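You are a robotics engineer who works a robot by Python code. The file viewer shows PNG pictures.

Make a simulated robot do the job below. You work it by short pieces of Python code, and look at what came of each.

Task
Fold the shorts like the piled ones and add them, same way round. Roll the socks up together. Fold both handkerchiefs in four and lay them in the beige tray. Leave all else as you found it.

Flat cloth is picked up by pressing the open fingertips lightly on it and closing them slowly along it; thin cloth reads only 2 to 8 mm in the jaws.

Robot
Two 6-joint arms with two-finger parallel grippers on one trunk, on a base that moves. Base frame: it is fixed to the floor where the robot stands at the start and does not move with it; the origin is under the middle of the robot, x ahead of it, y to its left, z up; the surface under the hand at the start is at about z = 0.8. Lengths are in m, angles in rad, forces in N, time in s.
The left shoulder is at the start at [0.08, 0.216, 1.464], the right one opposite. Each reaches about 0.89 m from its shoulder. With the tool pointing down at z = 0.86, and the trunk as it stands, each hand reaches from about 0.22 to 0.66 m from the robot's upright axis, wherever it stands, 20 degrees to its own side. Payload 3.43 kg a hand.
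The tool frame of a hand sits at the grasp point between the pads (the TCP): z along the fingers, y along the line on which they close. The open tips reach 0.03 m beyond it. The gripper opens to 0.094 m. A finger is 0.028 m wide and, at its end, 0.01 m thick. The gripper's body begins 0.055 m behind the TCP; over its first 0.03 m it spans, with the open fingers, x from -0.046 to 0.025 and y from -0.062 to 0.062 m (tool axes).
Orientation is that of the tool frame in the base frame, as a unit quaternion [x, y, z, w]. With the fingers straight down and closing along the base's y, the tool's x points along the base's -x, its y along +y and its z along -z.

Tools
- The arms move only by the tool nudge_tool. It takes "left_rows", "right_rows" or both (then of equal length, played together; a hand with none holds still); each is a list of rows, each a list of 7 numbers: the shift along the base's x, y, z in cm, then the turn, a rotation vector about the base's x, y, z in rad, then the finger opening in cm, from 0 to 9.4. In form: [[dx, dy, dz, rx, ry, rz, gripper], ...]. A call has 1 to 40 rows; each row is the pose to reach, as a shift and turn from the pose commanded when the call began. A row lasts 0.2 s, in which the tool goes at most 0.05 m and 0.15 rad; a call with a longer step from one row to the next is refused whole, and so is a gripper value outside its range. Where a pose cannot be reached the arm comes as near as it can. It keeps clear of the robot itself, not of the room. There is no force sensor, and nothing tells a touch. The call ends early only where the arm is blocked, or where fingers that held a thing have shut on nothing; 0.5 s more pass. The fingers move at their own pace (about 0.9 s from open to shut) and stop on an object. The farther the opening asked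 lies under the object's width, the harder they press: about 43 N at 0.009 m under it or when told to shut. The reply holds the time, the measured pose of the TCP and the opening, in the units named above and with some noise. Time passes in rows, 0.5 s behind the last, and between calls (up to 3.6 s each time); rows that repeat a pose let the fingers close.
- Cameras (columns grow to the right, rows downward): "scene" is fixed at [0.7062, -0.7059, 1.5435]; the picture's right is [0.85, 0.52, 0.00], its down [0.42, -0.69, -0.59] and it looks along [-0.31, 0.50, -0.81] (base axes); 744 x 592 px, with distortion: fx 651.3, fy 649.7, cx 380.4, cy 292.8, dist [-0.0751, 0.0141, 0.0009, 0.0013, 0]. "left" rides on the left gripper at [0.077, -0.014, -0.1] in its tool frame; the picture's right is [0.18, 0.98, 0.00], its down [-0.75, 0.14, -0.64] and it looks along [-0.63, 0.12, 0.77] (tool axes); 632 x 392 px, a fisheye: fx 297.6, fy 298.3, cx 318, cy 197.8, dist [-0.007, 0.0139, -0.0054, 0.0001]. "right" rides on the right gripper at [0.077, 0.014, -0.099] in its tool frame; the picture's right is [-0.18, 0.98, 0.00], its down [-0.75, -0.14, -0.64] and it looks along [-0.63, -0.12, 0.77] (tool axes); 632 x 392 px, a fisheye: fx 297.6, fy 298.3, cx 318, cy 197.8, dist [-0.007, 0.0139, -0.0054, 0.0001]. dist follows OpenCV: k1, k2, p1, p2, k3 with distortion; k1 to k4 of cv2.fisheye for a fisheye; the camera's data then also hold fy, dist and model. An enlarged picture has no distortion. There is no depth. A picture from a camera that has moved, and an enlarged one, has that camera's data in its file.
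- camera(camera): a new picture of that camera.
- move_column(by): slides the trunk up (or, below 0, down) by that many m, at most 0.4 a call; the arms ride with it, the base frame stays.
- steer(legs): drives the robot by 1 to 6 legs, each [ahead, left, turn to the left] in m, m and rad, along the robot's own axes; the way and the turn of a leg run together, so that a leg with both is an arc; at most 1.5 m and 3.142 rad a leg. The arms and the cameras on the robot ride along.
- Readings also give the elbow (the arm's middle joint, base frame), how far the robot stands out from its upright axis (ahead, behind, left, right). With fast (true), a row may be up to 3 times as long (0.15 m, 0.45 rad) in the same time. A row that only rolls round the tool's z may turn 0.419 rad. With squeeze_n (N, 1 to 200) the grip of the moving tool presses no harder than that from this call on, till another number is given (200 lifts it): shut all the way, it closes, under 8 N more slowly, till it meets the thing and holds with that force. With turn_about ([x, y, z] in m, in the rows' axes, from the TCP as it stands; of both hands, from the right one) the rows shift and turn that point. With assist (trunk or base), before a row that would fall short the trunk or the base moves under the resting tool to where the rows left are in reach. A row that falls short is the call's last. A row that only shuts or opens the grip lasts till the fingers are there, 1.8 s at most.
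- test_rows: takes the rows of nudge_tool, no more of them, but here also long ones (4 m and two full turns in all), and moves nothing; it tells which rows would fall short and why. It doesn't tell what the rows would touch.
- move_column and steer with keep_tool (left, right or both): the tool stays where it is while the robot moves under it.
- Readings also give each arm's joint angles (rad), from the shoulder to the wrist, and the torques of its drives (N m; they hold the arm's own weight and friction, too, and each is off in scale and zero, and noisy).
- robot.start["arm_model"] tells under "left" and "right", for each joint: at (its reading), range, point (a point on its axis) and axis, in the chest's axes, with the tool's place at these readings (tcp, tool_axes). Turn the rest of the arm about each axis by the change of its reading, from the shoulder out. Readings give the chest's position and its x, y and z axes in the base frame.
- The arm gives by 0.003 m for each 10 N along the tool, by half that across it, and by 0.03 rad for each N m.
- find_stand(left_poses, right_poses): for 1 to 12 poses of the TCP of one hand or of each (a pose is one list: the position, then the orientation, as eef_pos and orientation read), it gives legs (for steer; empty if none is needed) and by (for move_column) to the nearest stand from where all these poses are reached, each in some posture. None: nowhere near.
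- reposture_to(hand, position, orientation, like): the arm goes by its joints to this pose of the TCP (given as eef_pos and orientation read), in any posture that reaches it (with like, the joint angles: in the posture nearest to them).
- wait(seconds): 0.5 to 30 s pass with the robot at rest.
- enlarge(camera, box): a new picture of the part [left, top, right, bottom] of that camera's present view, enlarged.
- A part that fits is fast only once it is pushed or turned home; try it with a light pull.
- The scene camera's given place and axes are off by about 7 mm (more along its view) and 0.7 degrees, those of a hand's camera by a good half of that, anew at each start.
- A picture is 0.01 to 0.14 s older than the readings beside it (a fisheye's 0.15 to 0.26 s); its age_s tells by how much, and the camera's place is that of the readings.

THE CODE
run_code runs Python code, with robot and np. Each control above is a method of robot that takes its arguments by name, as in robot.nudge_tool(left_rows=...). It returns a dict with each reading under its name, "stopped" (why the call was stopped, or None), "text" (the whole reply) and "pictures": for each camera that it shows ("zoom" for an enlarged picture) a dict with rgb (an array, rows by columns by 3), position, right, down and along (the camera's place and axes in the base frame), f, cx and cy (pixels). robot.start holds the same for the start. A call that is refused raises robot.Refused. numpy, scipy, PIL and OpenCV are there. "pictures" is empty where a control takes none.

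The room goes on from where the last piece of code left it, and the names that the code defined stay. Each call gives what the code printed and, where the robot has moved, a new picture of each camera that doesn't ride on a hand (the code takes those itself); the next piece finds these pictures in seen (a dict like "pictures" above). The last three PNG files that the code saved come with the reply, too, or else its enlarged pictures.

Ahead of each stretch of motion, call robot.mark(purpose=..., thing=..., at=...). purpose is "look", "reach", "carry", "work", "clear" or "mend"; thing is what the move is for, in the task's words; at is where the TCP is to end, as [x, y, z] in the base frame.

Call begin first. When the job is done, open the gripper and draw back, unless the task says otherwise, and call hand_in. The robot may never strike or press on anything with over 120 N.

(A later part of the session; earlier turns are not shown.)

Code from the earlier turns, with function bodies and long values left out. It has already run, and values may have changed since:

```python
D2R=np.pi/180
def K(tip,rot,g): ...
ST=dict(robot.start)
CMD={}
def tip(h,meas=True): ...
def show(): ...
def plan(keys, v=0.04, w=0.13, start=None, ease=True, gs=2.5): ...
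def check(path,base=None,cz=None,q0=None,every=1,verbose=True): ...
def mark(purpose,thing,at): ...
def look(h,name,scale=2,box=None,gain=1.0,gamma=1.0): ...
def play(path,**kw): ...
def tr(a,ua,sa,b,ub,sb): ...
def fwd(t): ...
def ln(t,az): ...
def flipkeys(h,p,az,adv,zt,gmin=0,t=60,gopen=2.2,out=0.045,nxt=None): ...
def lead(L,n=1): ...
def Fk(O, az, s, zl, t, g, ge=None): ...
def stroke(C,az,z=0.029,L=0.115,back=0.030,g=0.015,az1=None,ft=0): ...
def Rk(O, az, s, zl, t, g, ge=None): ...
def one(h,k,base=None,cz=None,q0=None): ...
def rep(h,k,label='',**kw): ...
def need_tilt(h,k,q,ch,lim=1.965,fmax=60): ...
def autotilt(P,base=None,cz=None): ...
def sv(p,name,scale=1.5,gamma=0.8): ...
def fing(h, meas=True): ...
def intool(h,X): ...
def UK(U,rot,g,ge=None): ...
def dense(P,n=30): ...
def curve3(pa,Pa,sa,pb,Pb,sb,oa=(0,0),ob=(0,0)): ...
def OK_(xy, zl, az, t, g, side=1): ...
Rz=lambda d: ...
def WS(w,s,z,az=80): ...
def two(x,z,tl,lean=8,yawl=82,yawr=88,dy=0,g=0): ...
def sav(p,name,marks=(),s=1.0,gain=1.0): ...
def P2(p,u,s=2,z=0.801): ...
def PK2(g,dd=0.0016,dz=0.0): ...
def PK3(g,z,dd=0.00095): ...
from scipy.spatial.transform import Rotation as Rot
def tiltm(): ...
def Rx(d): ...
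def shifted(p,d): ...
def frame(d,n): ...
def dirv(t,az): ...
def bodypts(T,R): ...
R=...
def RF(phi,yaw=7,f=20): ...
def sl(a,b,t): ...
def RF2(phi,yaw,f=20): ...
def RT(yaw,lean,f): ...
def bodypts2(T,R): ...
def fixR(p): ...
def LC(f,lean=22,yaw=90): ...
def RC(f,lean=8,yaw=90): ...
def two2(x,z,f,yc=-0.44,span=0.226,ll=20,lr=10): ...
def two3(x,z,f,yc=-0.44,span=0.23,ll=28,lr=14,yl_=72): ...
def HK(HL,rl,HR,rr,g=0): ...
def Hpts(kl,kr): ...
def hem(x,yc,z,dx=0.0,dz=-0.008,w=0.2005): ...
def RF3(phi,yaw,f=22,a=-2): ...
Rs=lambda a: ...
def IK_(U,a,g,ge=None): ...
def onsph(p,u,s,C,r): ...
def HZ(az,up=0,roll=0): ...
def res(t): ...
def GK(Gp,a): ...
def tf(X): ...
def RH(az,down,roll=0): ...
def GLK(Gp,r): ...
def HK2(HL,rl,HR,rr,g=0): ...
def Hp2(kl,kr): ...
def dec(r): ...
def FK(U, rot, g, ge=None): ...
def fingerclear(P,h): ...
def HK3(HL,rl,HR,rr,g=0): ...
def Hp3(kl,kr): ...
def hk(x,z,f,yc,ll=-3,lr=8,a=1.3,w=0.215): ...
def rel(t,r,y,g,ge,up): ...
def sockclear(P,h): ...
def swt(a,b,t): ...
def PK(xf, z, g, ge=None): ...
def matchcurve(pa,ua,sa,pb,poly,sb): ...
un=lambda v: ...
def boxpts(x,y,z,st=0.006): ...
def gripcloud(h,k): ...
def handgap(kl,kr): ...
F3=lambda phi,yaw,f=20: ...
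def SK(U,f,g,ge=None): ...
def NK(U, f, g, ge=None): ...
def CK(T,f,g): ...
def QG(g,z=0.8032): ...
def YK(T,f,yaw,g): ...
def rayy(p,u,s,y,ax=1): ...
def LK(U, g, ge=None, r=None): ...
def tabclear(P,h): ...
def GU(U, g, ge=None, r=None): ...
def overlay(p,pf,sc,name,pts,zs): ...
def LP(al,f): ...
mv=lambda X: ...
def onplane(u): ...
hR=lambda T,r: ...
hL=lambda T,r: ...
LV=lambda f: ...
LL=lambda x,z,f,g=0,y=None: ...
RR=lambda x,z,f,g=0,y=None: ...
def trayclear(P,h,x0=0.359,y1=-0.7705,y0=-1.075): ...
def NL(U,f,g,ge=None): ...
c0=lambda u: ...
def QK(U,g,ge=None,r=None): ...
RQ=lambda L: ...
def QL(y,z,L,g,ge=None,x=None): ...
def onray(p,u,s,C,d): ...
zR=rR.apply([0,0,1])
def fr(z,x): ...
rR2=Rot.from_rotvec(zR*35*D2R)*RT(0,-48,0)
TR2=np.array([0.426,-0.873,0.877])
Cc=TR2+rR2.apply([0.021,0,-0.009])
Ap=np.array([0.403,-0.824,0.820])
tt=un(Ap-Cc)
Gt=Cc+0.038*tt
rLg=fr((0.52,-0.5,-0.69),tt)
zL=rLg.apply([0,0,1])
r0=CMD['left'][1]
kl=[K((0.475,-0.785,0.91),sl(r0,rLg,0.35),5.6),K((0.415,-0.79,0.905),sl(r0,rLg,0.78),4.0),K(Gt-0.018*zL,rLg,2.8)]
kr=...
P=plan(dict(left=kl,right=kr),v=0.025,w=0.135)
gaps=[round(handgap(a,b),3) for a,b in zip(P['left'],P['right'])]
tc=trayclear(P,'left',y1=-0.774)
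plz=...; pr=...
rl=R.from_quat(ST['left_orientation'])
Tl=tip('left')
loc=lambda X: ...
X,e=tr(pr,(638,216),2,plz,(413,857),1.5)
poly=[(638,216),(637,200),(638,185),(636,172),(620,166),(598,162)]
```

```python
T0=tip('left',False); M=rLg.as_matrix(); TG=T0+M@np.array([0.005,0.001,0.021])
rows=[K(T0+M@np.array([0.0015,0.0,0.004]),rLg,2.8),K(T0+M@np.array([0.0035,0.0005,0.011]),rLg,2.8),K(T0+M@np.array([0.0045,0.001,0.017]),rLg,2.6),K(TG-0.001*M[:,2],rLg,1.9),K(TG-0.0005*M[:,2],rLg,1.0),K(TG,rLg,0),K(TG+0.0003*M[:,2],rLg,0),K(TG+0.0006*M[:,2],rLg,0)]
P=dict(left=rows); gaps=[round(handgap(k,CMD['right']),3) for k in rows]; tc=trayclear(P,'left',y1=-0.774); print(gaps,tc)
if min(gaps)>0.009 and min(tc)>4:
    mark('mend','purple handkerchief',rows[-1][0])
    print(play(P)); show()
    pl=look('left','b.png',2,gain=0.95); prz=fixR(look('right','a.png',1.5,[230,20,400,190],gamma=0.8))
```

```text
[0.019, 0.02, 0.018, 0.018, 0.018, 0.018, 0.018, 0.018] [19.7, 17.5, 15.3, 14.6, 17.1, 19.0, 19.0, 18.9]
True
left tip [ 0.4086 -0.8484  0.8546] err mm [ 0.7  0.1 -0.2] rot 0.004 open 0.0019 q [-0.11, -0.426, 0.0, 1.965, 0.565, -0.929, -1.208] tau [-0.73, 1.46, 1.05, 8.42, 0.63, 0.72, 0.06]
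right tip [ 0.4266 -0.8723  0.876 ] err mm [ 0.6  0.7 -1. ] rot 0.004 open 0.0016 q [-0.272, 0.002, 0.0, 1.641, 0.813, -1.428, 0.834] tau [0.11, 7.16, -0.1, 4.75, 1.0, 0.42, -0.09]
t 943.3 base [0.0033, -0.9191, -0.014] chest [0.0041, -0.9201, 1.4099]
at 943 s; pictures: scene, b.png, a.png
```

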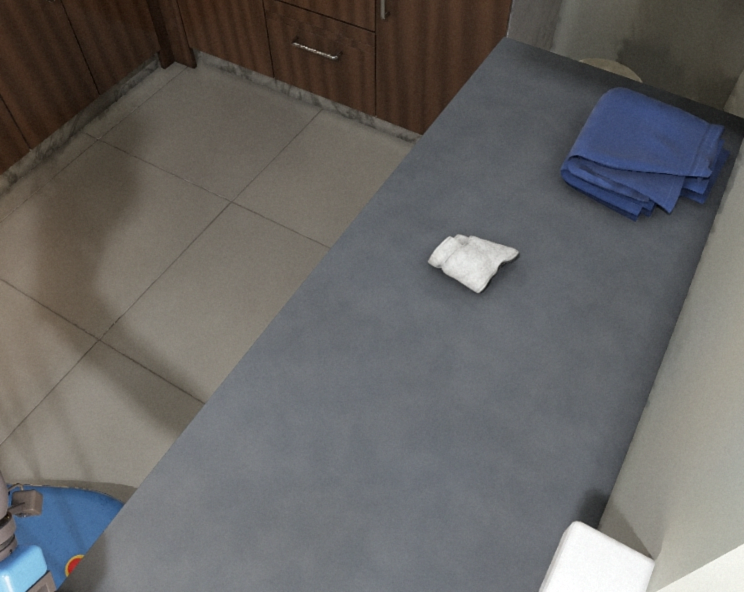

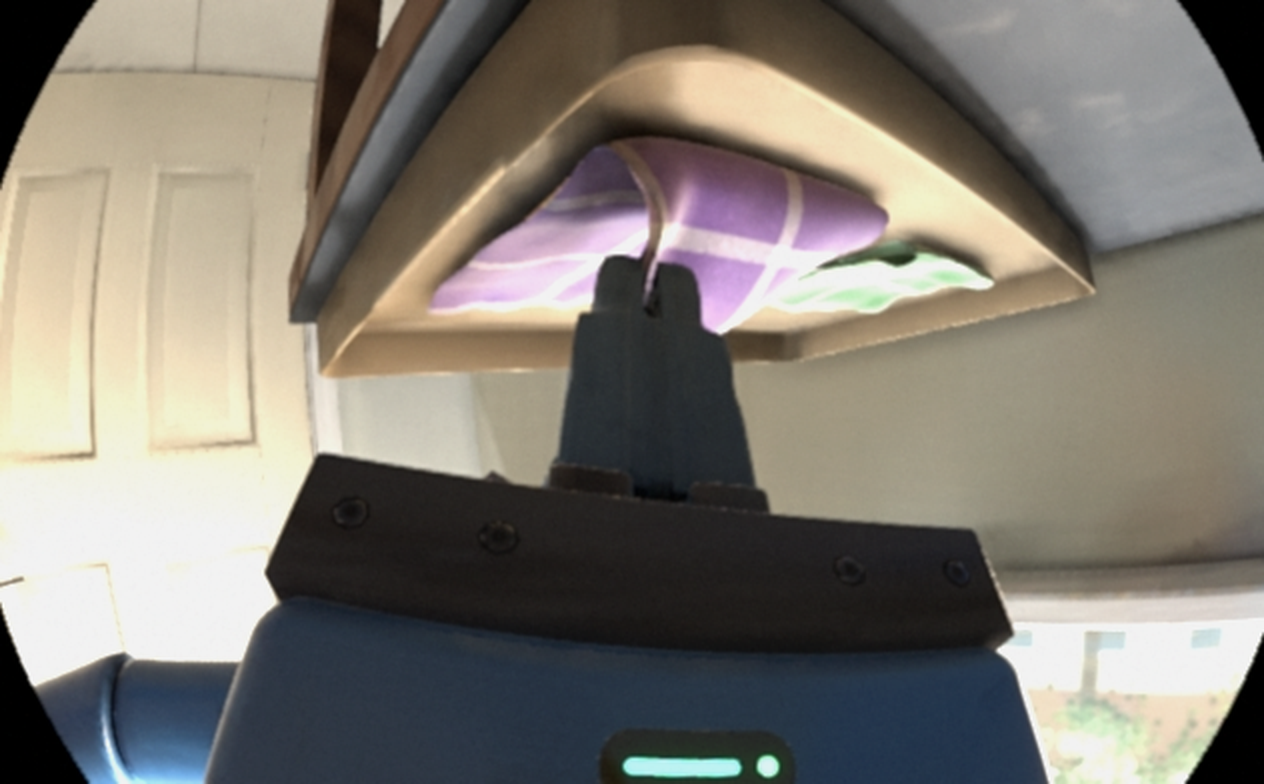

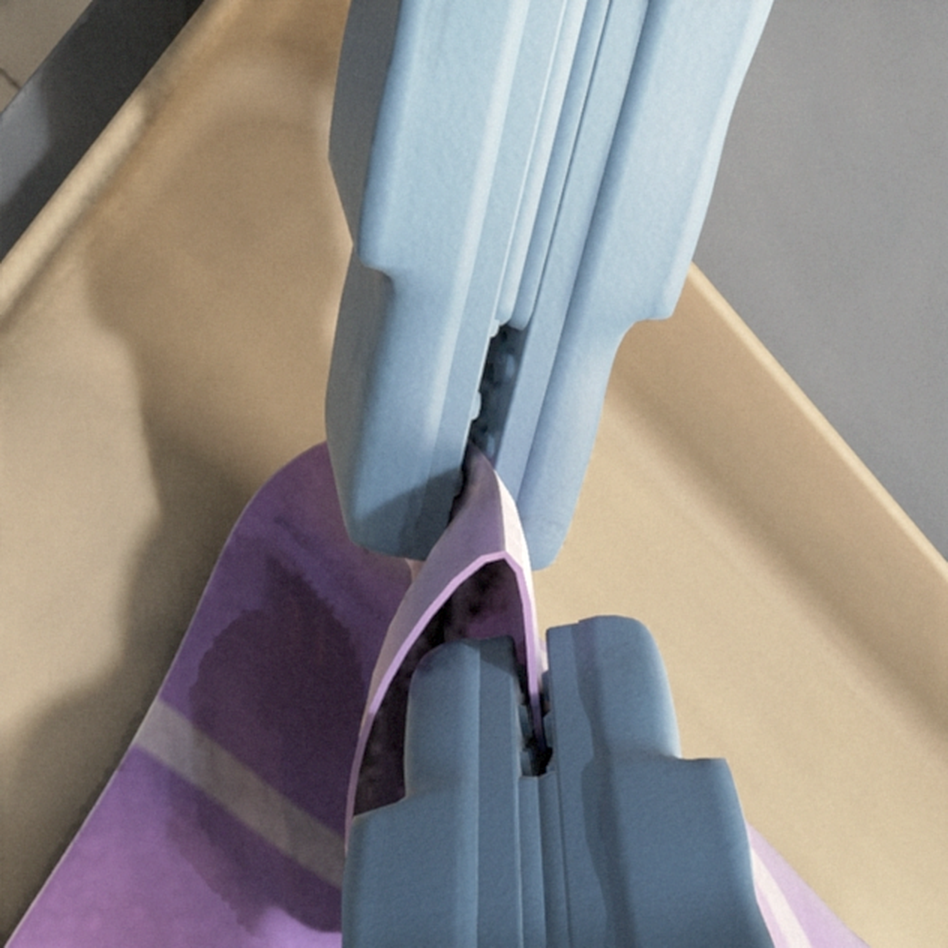

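```python
T=tip('right',False); M=rR2.as_matrix()
rR3=Rot.from_rotvec(RT(0,-50,0).apply([0,0,1])*30*D2R)*RT(0,-50,0)
kr=[K(T+0.003*M[:,1]-0.001*M[:,2],rR2,0.9),K(T+0.006*M[:,1]-0.006*M[:,2],rR2,1.4),K(T+0.005*M[:,1]-0.026*M[:,2],rR2,1.9),K((0.445,-0.912,0.880),sl(rR2,rR3,0.6),3.2),K((0.456,-0.922,0.868),rR3,4.4)]
P=plan(dict(right=kr),v=[0.003,0.005,0.01,0.014,0.012],w=0.1,gs=0.6); print(len(P['right']))
gaps=[round(handgap(CMD['left'],k),3) for k in P['right']]; print(gaps,trayclear(P,'right',y1=-0.774))
if min(gaps)>0.009:
    mark('reach','purple handkerchief',kr[-1][0])
    print(play(P)); show()
    pl=look('left','b.png',2,gain=0.95); pr=fixR(look('right','c.png',2)); prz=fixR(look('right','a.png',1.5,[210,10,430,230],gamma=0.8))
```

```text
10
[0.018, 0.019, 0.024, 0.032, 0.042, 0.048, 0.055, 0.06, 0.064, 0.066] [58.1, 58.3, 60.8, 64.8, 68.4, 65.5, 59.5, 50.1, 42.0, 37.7]
True
left tip [ 0.4087 -0.8484  0.8546] err mm [ 0.8  0.1 -0.2] rot 0.004 open 0.0019 q [-0.11, -0.424, 0.0, 1.965, 0.565, -0.929, -1.208] tau [-1.12, 1.15, 1.15, 9.07, 0.58, 0.65, 0.09]
right tip [ 0.4565 -0.9209  0.8675] err mm [ 0.5  1.1 -0.5] rot 0.003 open 0.0444 q [-0.113, 0.061, 0.0, 1.525, 0.869, -1.506, 0.599] tau [-0.04, 7.73, -0.11, 5.08, 0.96, 0.25, -0.1]
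t 945.5 base [0.0033, -0.9191, -0.014] chest [0.0042, -0.9202, 1.4099]
at 946 s; pictures: scene, b.png, c.png, a.png
```

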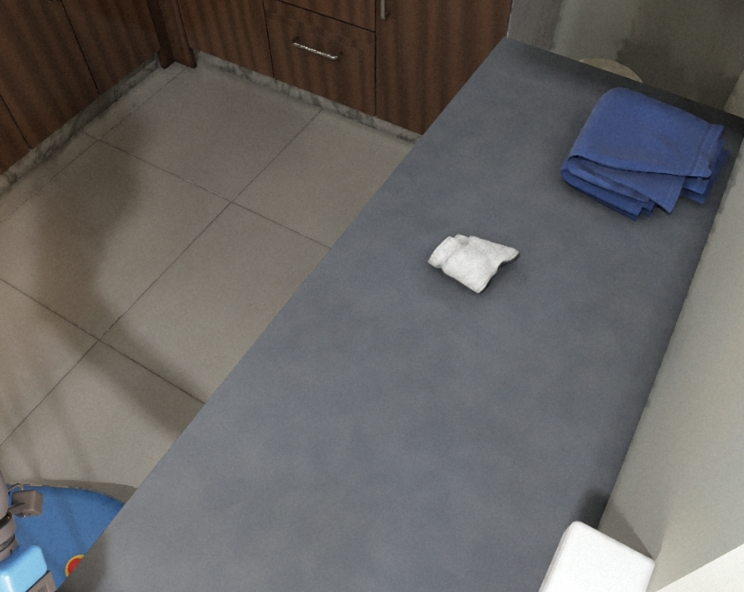

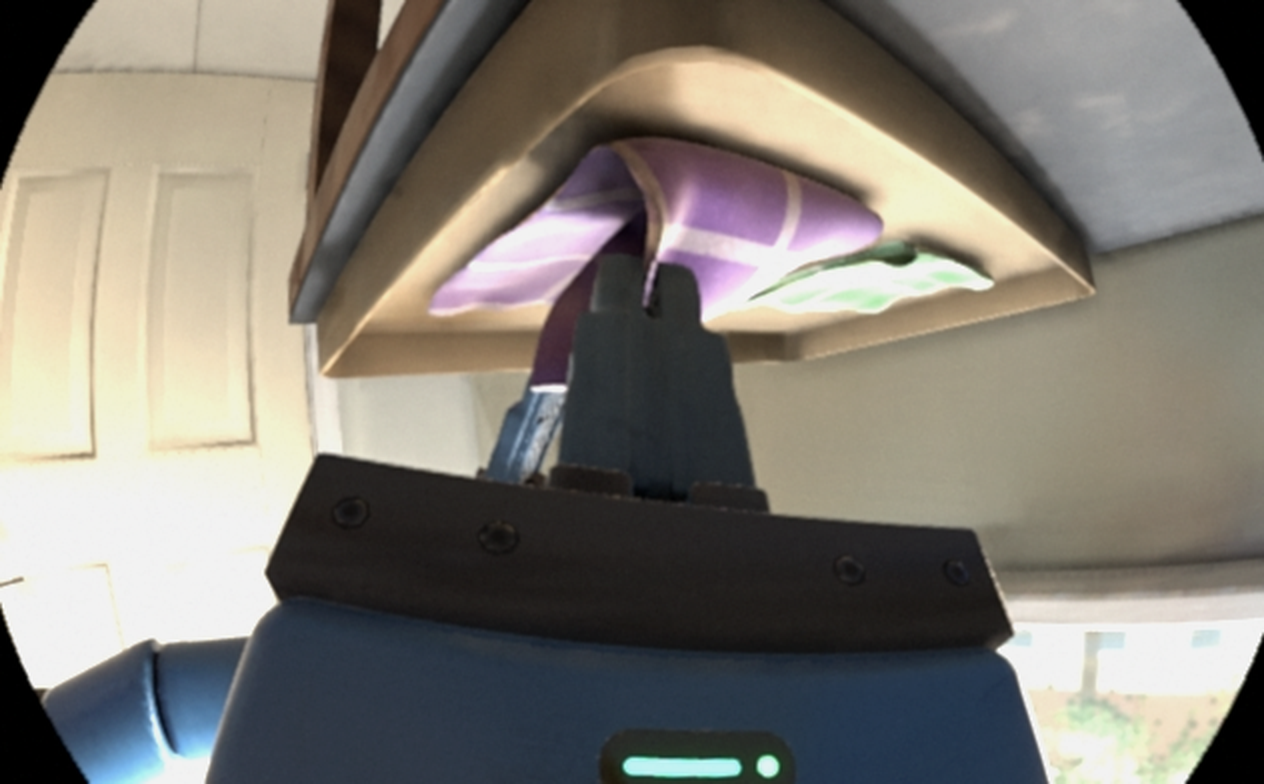

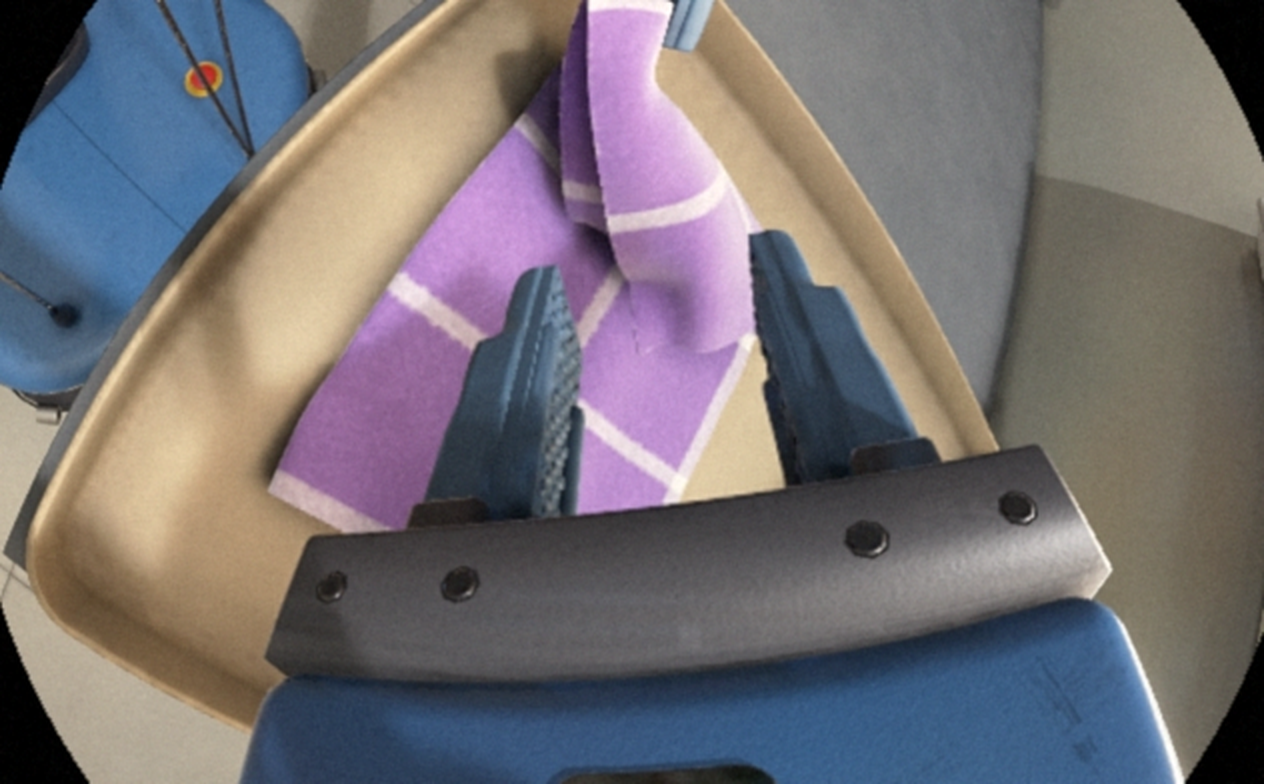

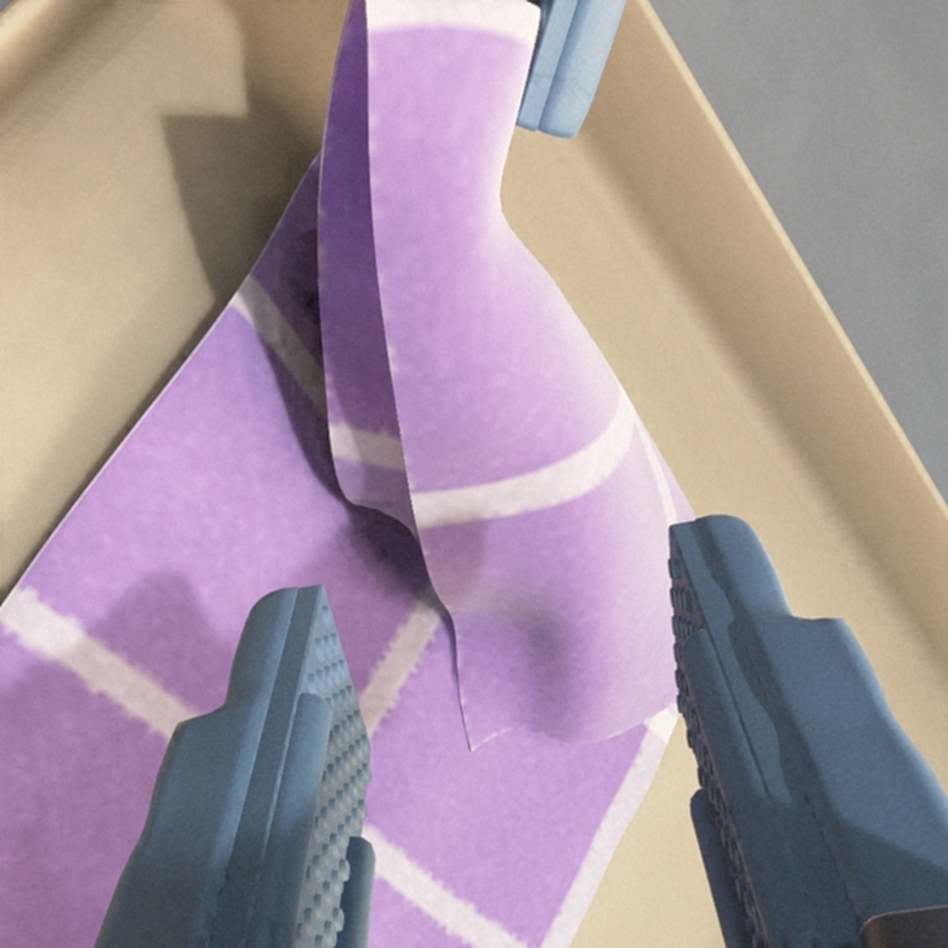

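```python
Cn,e=tr(pr,(590,-3),2,pl,(530,387),2); print('corner',Cn,e)
for d in (0.062,0.067): print(d,'inner',onray(prz,(331,438),1.5,Cn,d),'outer',onray(prz,(414,511),1.5,Cn,d))
print('outer far corner',P2(prz,(471,750),1.5,0.809))
polyL=[(530,387),(535,350),(545,320),(565,290),(590,262),(615,232),(640,210)]
for u in [(335,100),(319,200),(318,280),(325,380),(331,438),(345,495)]: print(u,matchcurve(prz,u,1.5,pl,polyL,2))
plz=look('left','b.png',1.5,[230,60,450,230],gamma=0.9)
print(prz['position'])
```

```text
corner [ 0.3897 -0.8726  0.8705] 0.0016
0.062 inner [[0.4176, -0.9267, 0.8821], [0.4297, -0.8931, 0.8278]] outer [[0.4373, -0.9124, 0.8617], [0.4373, -0.9124, 0.8617]]
0.067 inner [[0.416, -0.9313, 0.8894], [0.4313, -0.8886, 0.8205]] outer [[0.4307, -0.9246, 0.881], [0.4439, -0.9001, 0.8424]]
outer far corner [ 0.4953 -0.9086  0.809 ]
(335, 100) (array([ 0.3966, -0.8636,  0.8457]), 0.0, array([565., 290.]))
(319, 200) (array([ 0.4039, -0.875 ,  0.8423]), 0.0, array([564., 291.]))
(318, 280) (array([ 0.4114, -0.8807,  0.8369]), 0.0, array([573., 281.]))
(325, 380) (array([ 0.4233, -0.8858,  0.8272]), 0.0, array([592., 260.]))
(331, 438) (array([ 0.4315, -0.8881,  0.8198]), 0.0, array([606., 243.]))
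(345, 495) (array([ 0.4419, -0.8889,  0.8108]), 0.0, array([624., 224.]))
[ 0.3943 -0.9914  0.9864]
at 946 s; pictures: b.png
```

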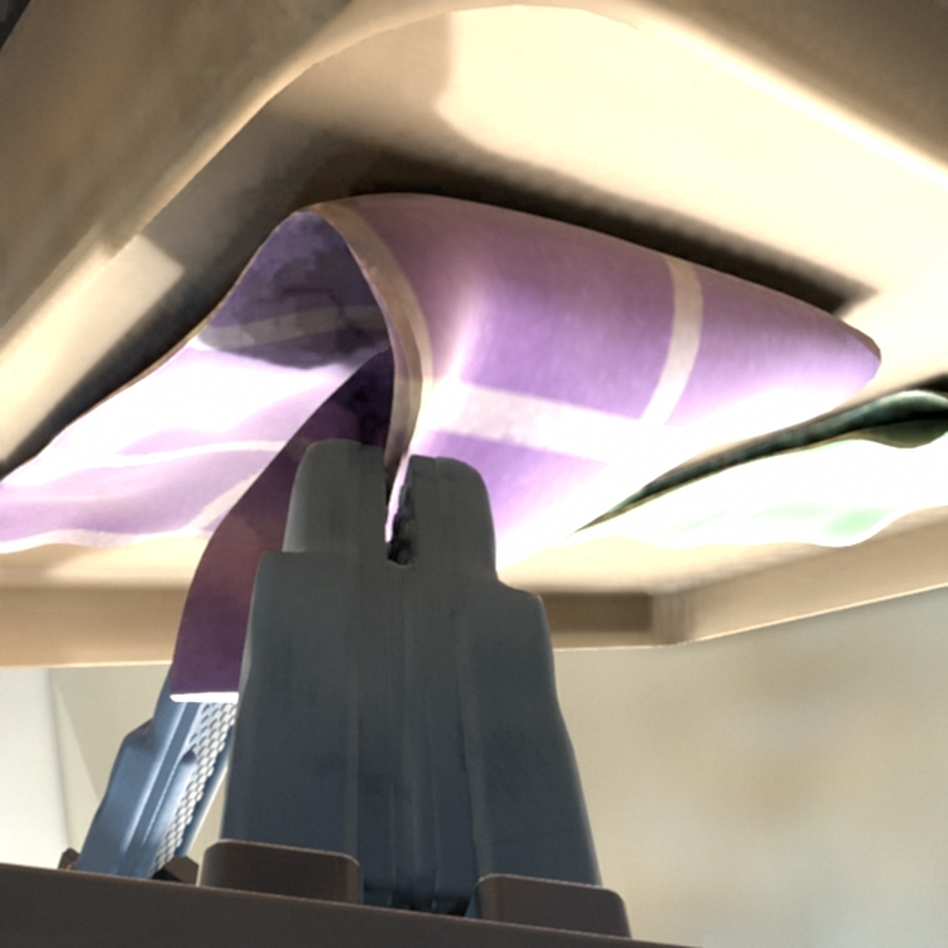

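```python
TL=tip('left',False); rLg2=fr((0.62,-0.42,-0.66),un([0.0,0.80,-0.6]))
zq=un([0.15,0.86,-0.48]); rR4=fr(zq,(-0.70,0.40,0.60)); print(np.round(rR4.as_matrix(),2))
kl=[K(TL+[0.003,-0.005,0.02],sl(rLg,rLg2,0.5),0),K(TL+[0.008,-0.010,0.04],rLg2,0)]
kr=[K((0.450,-0.926,0.873),sl(rR3,rR4,0.5),4.8),K((0.444,-0.928,0.877),rR4,5.2)]
P=plan(dict(left=kl,right=kr),v=0.01,w=0.08); print(len(P['right'])); q=check(P,every=10)
gaps=[round(handgap(a,b),3) for a,b in zip(P['left'],P['right'])]; print(gaps,trayclear(P,'right',y1=-0.774))
if min(gaps)>0.015:
    mark('mend','purple handkerchief',kl[-1][0])
    print(play(P)); show()
    pl=look('left','b.png',2,gain=0.95); pr=fixR(look('right','c.png',2)); prz=fixR(look('right','a.png',1.5,[210,0,440,240],gamma=0.8))
```

```text
[[-0.69  0.71  0.15]
 [ 0.44  0.25  0.86]
 [ 0.57  0.66 -0.48]]
6
 0 | l [-0.13 -0.43  1.98  0.54 -0.91 -1.20] e0.000 wall0.396 sill0.36 tab0.093 | r [-0.09  0.05  1.53  0.89 -1.50  0.61] e0.000 wall0.311 sill0.26 tab0.083 | gap 0.076
 5 | l [-0.28 -0.46  2.09  0.31 -0.83 -1.14] e0.000 wall0.389 sill0.35 tab0.109 | r [-0.03 -0.06  1.58  1.07 -1.38  0.75] e0.000 wall0.331 sill0.28 tab0.075 | gap 0.068
[0.065, 0.063, 0.061, 0.059, 0.058, 0.057] [38.2, 39.0, 39.7, 40.4, 40.6, 40.0]
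True
left tip [ 0.4166 -0.8589  0.895 ] err mm [ 0.7 -0.4  0.2] rot 0.003 open 0.0019 q [-0.272, -0.463, 0.0, 2.091, 0.311, -0.827, -1.145] tau [-0.52, -0.08, 1.06, 9.22, 0.39, 0.84, 0.06]
right tip [ 0.4443 -0.9277  0.8763] err mm [ 0.3  0.3 -0.7] rot 0.002 open 0.0514 q [-0.037, -0.065, 0.0, 1.574, 1.07, -1.372, 0.754] tau [-0.23, 5.81, -0.15, 4.95, 1.16, 0.23, -0.17]
t 947.1 base [0.0033, -0.9191, -0.014] chest [0.0041, -0.9201, 1.4099]
at 947 s; pictures: scene, b.png, c.png, a.png
```

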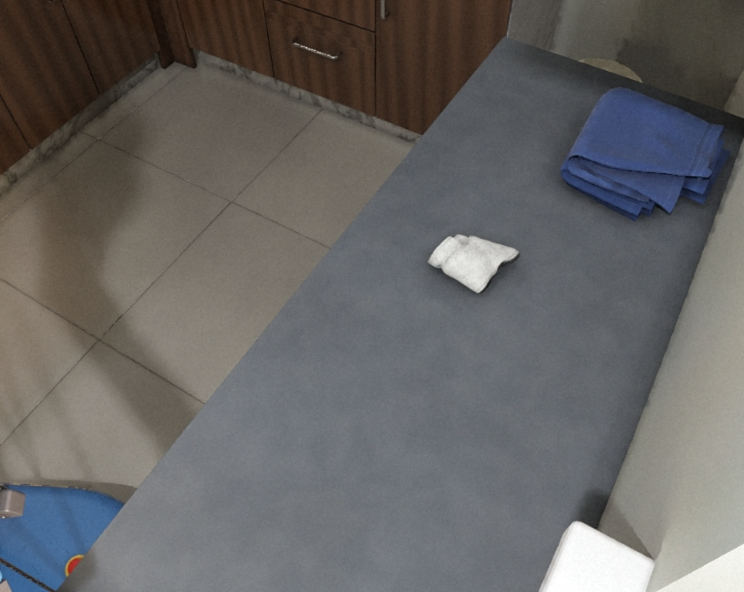

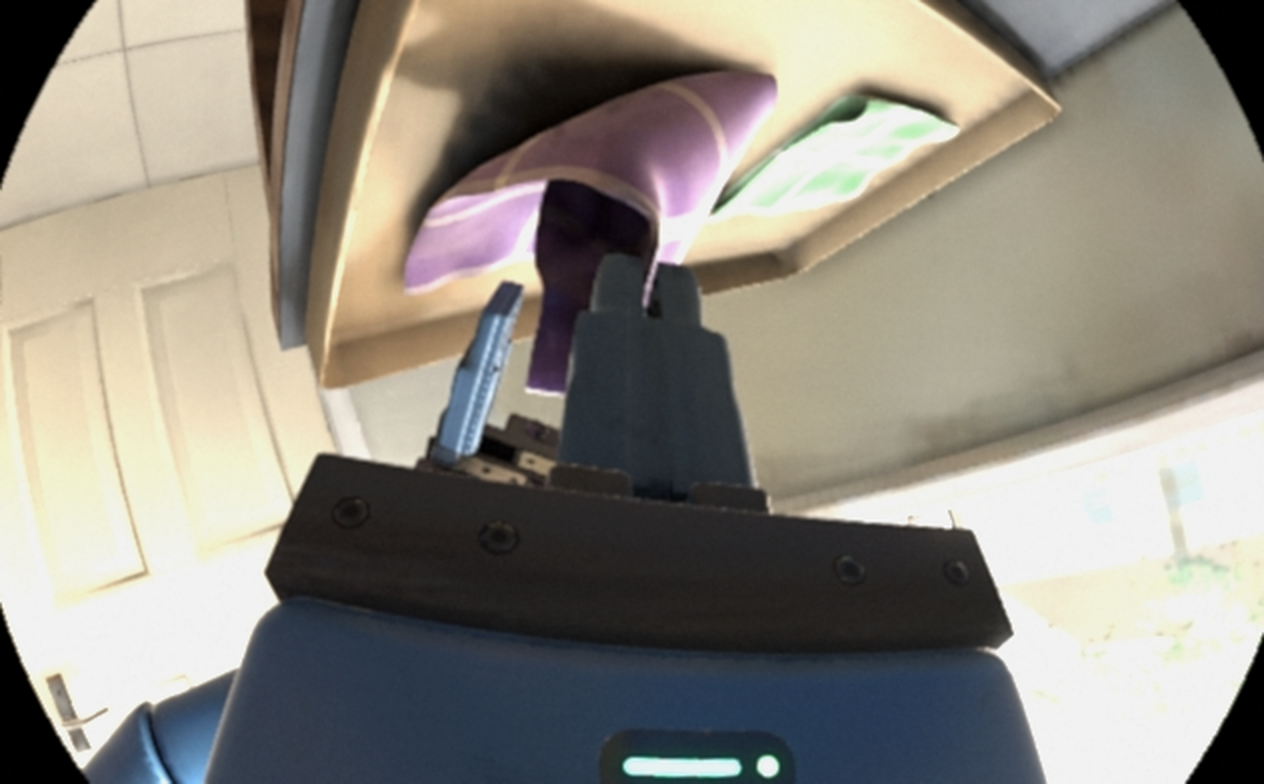

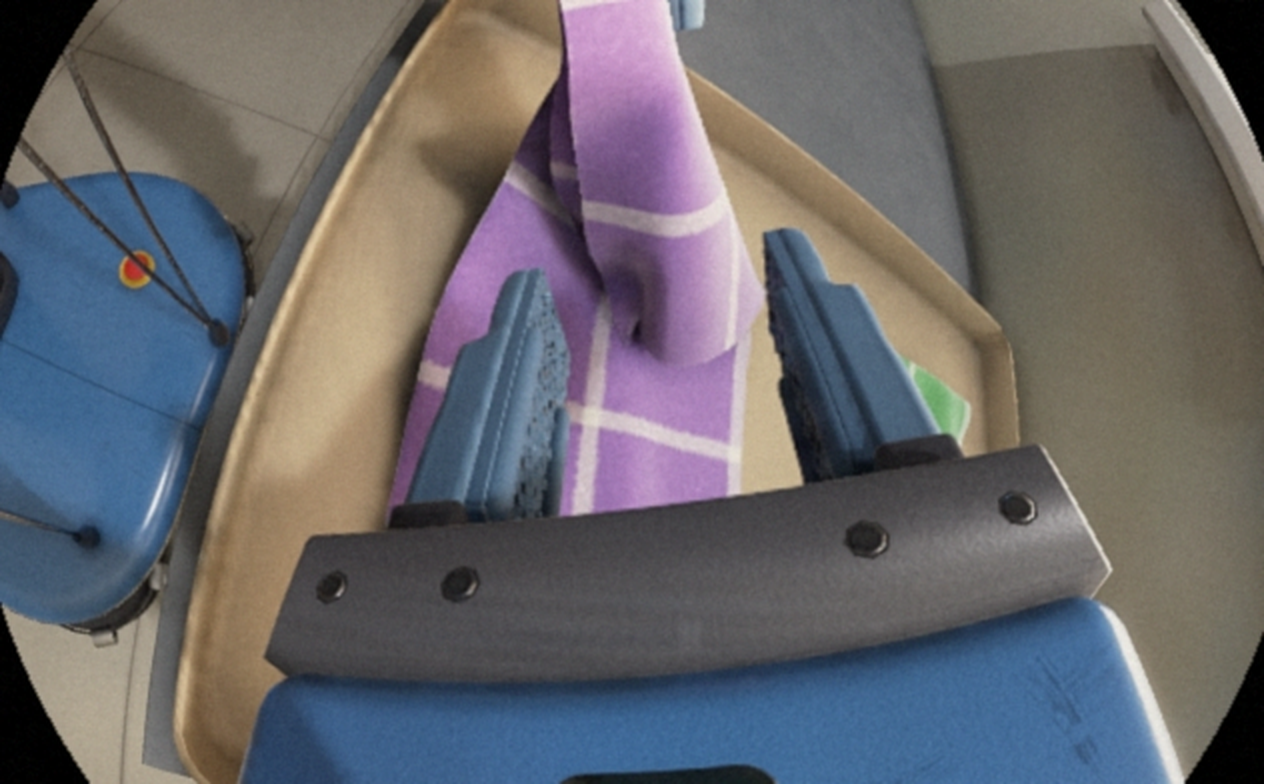

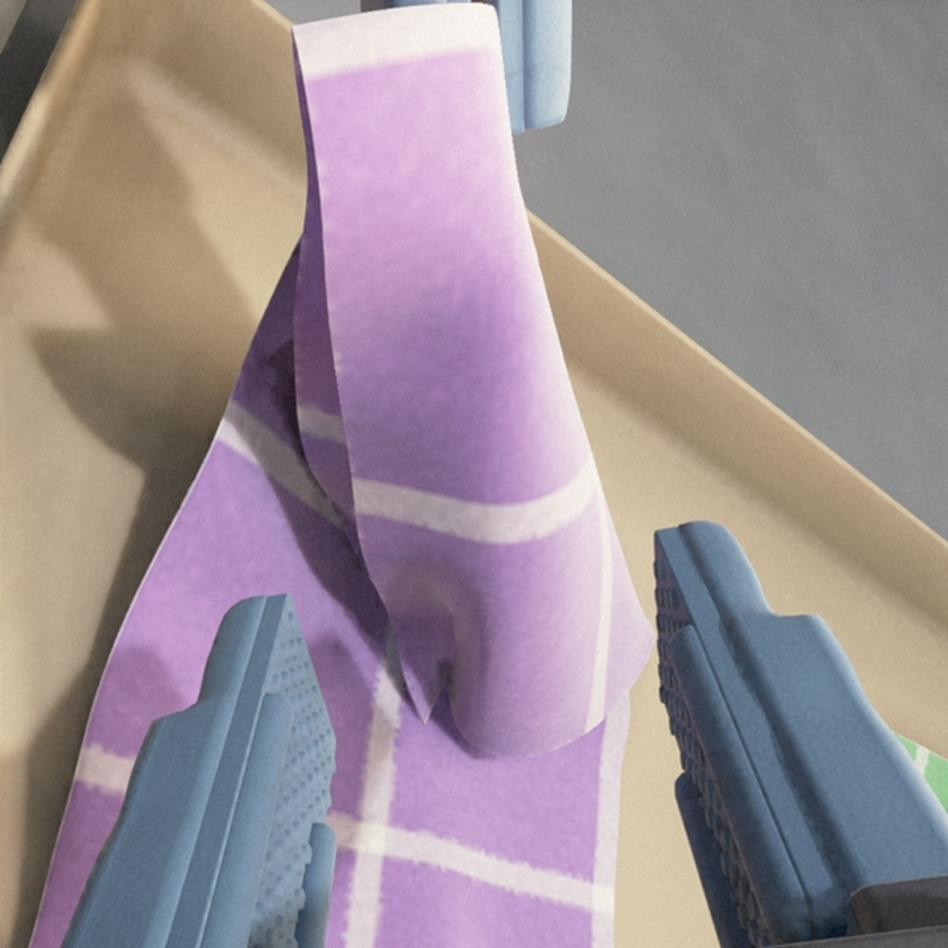

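```python
Cn,e=tr(prz,(293,25),1.5,pl,(526,390),2); print('corner',Cn,e)
for d in (0.062,0.066,0.069): print(d,'inner',onray(prz,(298,421),1.5,Cn,d)[1],'outer',onray(prz,(353,497),1.5,Cn,d)[1])
plz=look('left','b.png',1.5,[235,70,365,205],gamma=0.5,gain=1.2)
polyL=[(526,390),(533,350),(541,310),(542,280),(534,255),(537,225),(545,185)]
for u in [(303,120),(306,200),(297,260),(295,340),(298,421),(315,480)]: print(u,matchcurve(prz,u,1.5,pl,polyL,2))
print('outer far',P2(prz,(427,722),1.5,0.81))
print('right end',P2(pl,(405,288),2,0.808))
print(prz['position'])
```

```text
corner [ 0.3875 -0.8764  0.9037] 0.0007
0.062 inner [0.4167, -0.8826, 0.8494] outer [0.4256, -0.9018, 0.8619]
0.066 inner [0.4179, -0.8789, 0.8452] outer [0.4279, -0.8968, 0.8557]
0.069 inner [0.4187, -0.8763, 0.8422] outer [0.4294, -0.8935, 0.8517]
(303, 120) (array([ 0.3925, -0.8866,  0.9016]), 0.0005, array([526., 390.]))
(306, 200) (array([ 0.3965, -0.8952,  0.8996]), 0.0001, array([526., 390.]))
(297, 260) (array([ 0.4031, -0.876 ,  0.8739]), 0.0, array([540., 275.]))
(295, 340) (array([ 0.408 , -0.8831,  0.8664]), 0.0, array([536., 261.]))
(298, 421) (array([ 0.4139, -0.8915,  0.8596]), 0.0, array([534., 252.]))
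(315, 480) (array([ 0.4192, -0.9009,  0.8599]), 0.0, array([537., 265.]))
outer far [ 0.4756 -0.9074  0.81  ]
right end [ 0.4125 -1.0142  0.808 ]
[ 0.3782 -1.0043  0.9888]
at 947 s; pictures: b.png
```

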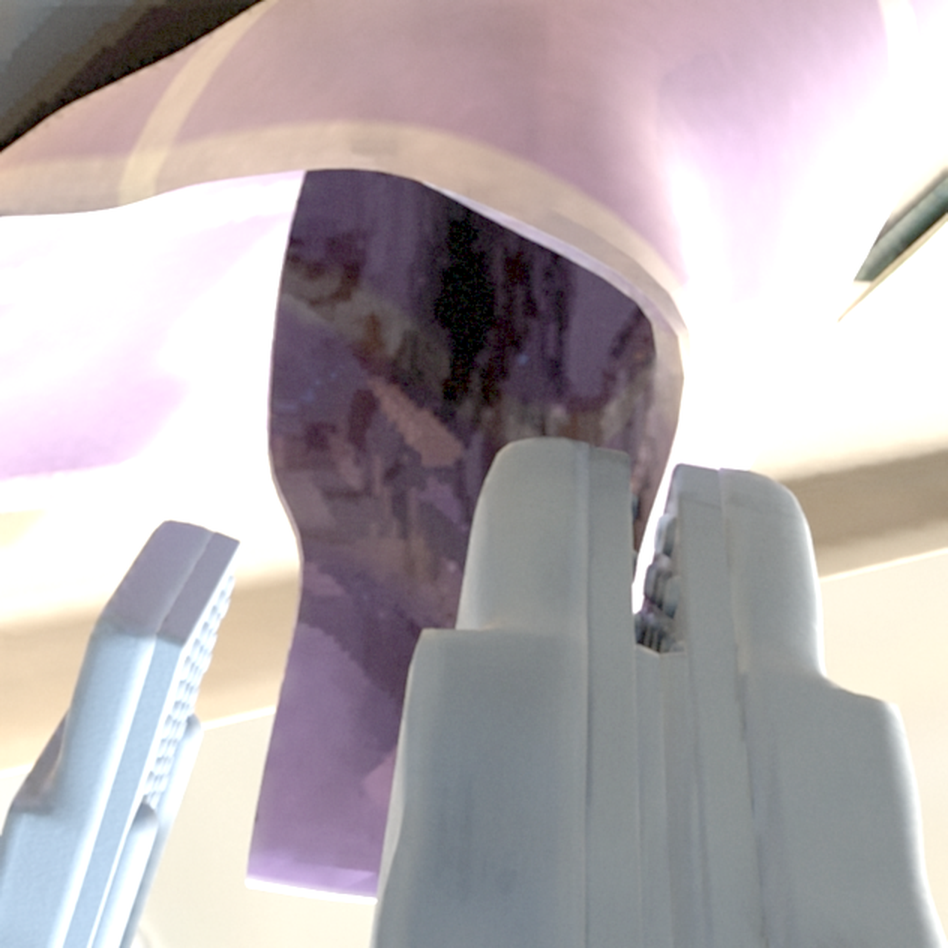

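```python
Xi,e=tr(prz,(298,421),1.5,plz,(283,275),1.5); print('inner',Xi,e,np.linalg.norm(Xi-Cn))
print(matchcurve(prz,(343,430),1.5,plz,[(283,275),(360,320),(440,380),(520,420),(580,430)],1.5))
# outer stripe points by distance from the left grip (stripe is about 6.7 cm from the tube)
Gl=tip('left')-0.013*rLg2.apply([0,0,1])
for u,s in (((353,497),0.0),((420,512),0.013),((490,527),0.026),((550,508),0.04),((590,478),0.055)):
    d=np.hypot(0.065,0.04-s); print(u,onray(prz,u,1.5,Gl,d*0.97)[1], onray(prz,u,1.5,Cn,np.hypot(0.066,s))[1])
rr=R.from_quat(ST['right_orientation']); Tr=tip('right'); locR=lambda X: np.round(rr.inv().apply(np.array(X)-Tr),4)
print(locR(Xi),locR([0.4279,-0.8968,0.8557]),locR(Cn))
```

```text
inner [ 0.4164 -0.8828  0.8494] 0.0003 0.06184383558609532
(array([ 0.4236, -0.8838,  0.8547]), 0.0001, array([370., 328.]))
(353, 497) [0.4332, -0.8854, 0.8416] [0.4279, -0.8968, 0.8557]
(420, 512) [0.4393, -0.896, 0.86] [0.437, -0.9, 0.8648]
(490, 527) [0.4437, -0.9065, 0.8776] [0.446, -0.9031, 0.8738]
(550, 508) [0.4503, -0.9028, 0.8844] [0.457, -0.8933, 0.8747]
(590, 478) [0.4534, -0.8981, 0.8898] [0.4672, -0.8787, 0.8716]
[ 0.0236 -0.0266  0.0475] [ 0.0131 -0.0177  0.0341] [ 0.0775 -0.0095  0.0225]
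at 947 s; pictures: none, as the robot has not moved
```

```python
rLg3=fr((0.15,-0.05,-0.99),(-0.35,0.94,0)); TL3=np.array([0.452,-0.882,0.952]); TL=tip('left',False)
rR5=fr((0.12,0.92,-0.37),(-0.3,0.35,0.88))
kl=[K(TL+(TL3-TL)*np.array([0.4,0.4,0.55]),sl(rLg2,rLg3,0.45),0),K(TL3,rLg3,0)]
kr=[K((0.447,-0.958,0.892),sl(rR4,rR5,0.5),5.4),K((0.450,-0.972,0.908),rR5,5.6)]
P=plan(dict(left=kl,right=kr),v=0.013,w=0.1); print(len(P['right'])); q=check(P,every=3)
gaps=[round(handgap(a,b),3) for a,b in zip(P['left'],P['right'])]; print(gaps,trayclear(P,'right',y1=-0.774))
if min(gaps)>0.015:
    mark('mend','purple handkerchief',kl[-1][0])
    print(play(P)); show()
    pl=look('left','b.png',2,gain=0.95); pr=fixR(look('right','c.png',2)); prz=fixR(look('right','a.png',1.5,[210,0,440,240],gamma=0.8))
```

```text
8
 0 | l [-0.30 -0.43  2.12  0.25 -0.92 -1.07] e0.000 wall0.387 sill0.35 tab0.122 | r [-0.01 -0.06  1.57  1.08 -1.40  0.78] e0.000 wall0.329 sill0.28 tab0.077 | gap 0.072
 3 | l [-0.39 -0.22  2.17  0.07 -1.44 -0.86] e0.000 wall0.367 sill0.31 tab0.180 | r [ 0.09 -0.04  1.56  1.13 -1.51  0.95] e0.000 wall0.320 sill0.27 tab0.090 | gap 0.087
 6 | l [-0.44  0.06  2.03 -0.01 -1.89 -0.78] e0.000 wall0.324 sill0.27 tab0.219 | r [ 0.13 -0.02  1.54  1.18 -1.57  1.13] e0.000 wall0.314 sill0.27 tab0.101 | gap 0.088
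 7 | l [-0.45  0.11  1.99 -0.02 -1.95 -0.77] e0.000 wall0.315 sill0.26 tab0.224 | r [ 0.14 -0.02  1.54  1.19 -1.57  1.17] e0.000 wall0.313 sill0.27 tab0.102 | gap 0.087
[0.061, 0.068, 0.073, 0.076, 0.078, 0.078, 0.077, 0.076] [39.4, 39.1, 39.7, 41.3, 43.6, 46.0, 48.6, 50.2]
True
left tip [ 0.4523 -0.8819  0.9518] err mm [ 0.3  0.1 -0.2] rot 0.003 open 0.0019 q [-0.449, 0.11, 0.0, 1.997, -0.028, -1.951, -0.766] tau [-0.66, 9.92, 1.0, 8.36, 0.05, 0.29, 0.11]
right tip [ 0.4498 -0.9717  0.9074] err mm [-0.2  0.3 -0.6] rot 0.002 open 0.0544 q [0.131, -0.021, 0.0, 1.545, 1.189, -1.571, 1.168] tau [-0.01, 7.03, -0.1, 4.38, 1.3, 0.09, -0.23]
t 949.2 base [0.0033, -0.9192, -0.014] chest [0.0042, -0.9202, 1.4099]
at 950 s; pictures: scene, b.png, c.png, a.png
```

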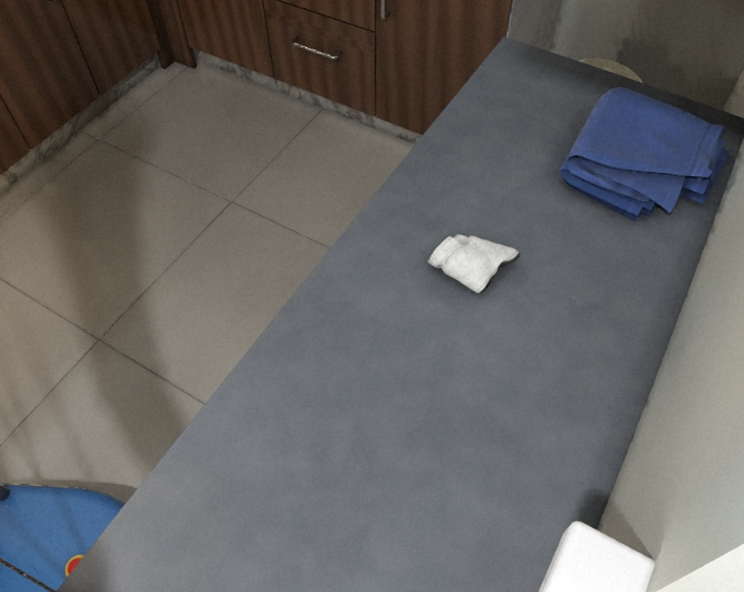

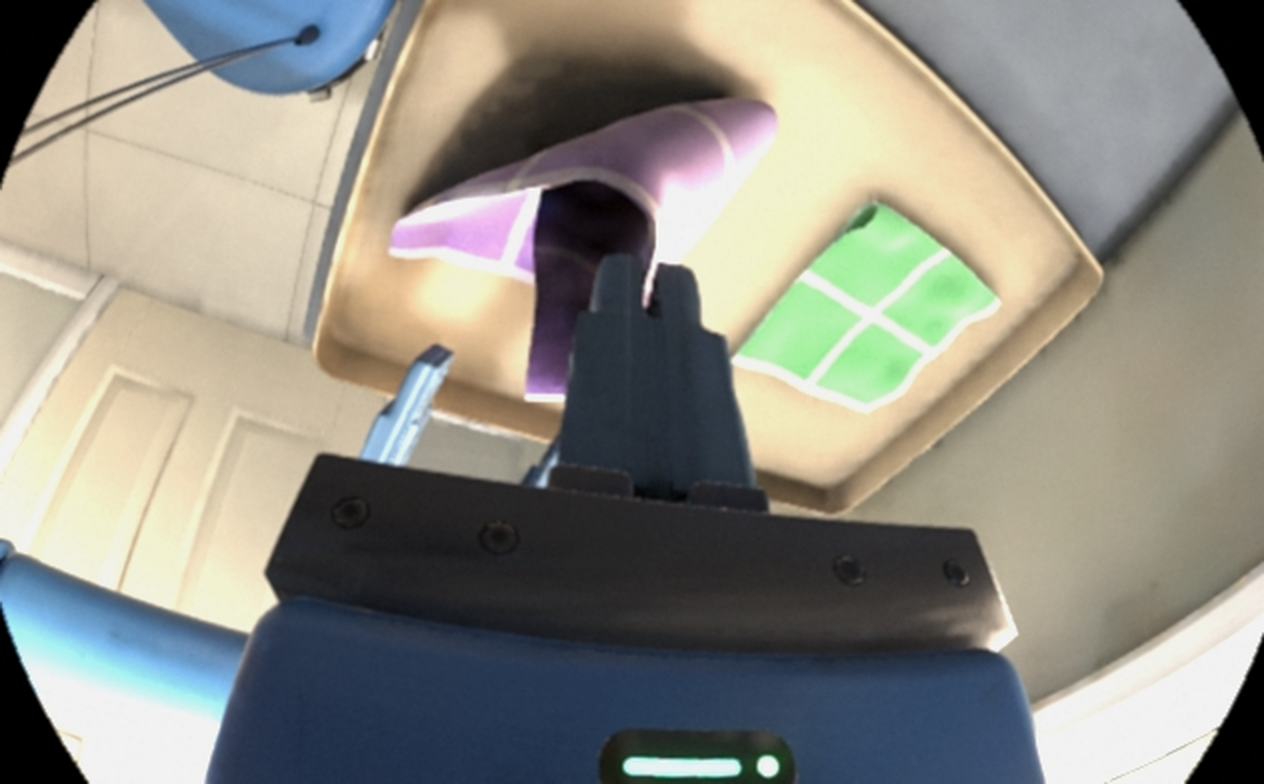

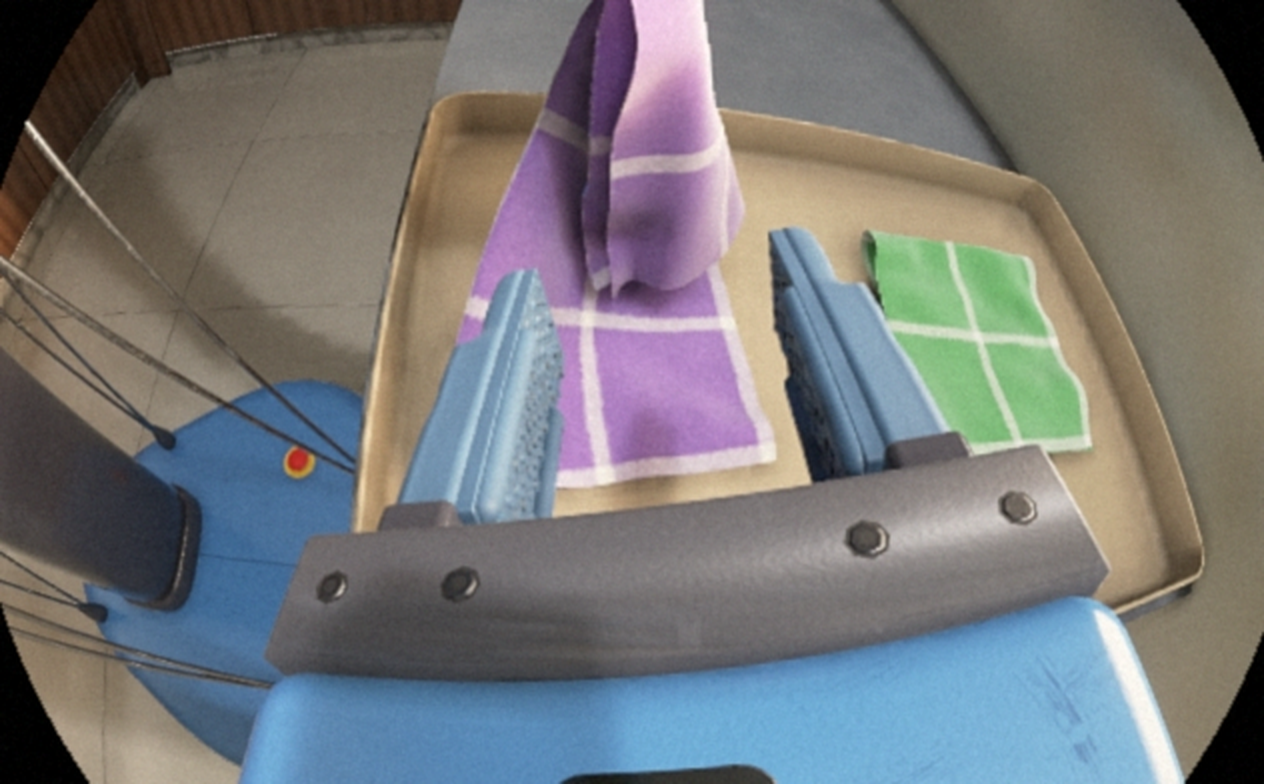

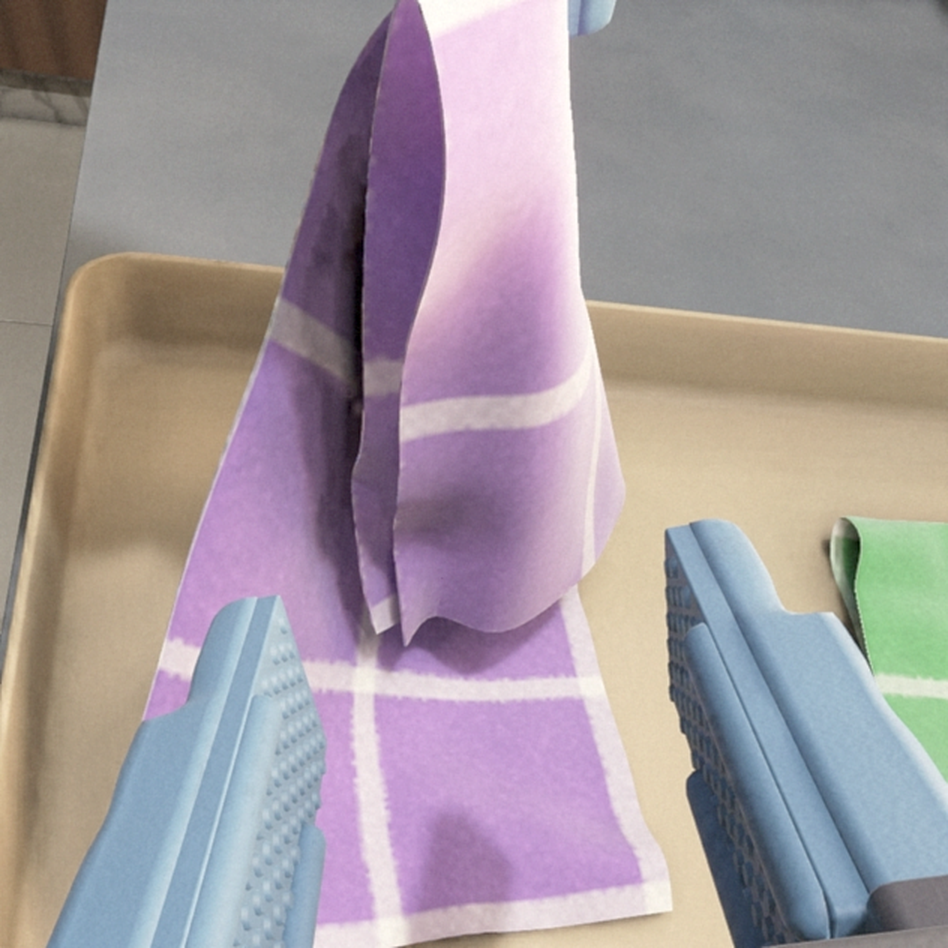

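```python
plz=look('left','b.png',1.5,[235,70,365,205],gamma=0.5,gain=1.2)
prz2=fixR(look('right','a.png',1.5,[255,0,385,160],gamma=0.75))
```

```text
at 950 s; pictures: b.png, a.png
```

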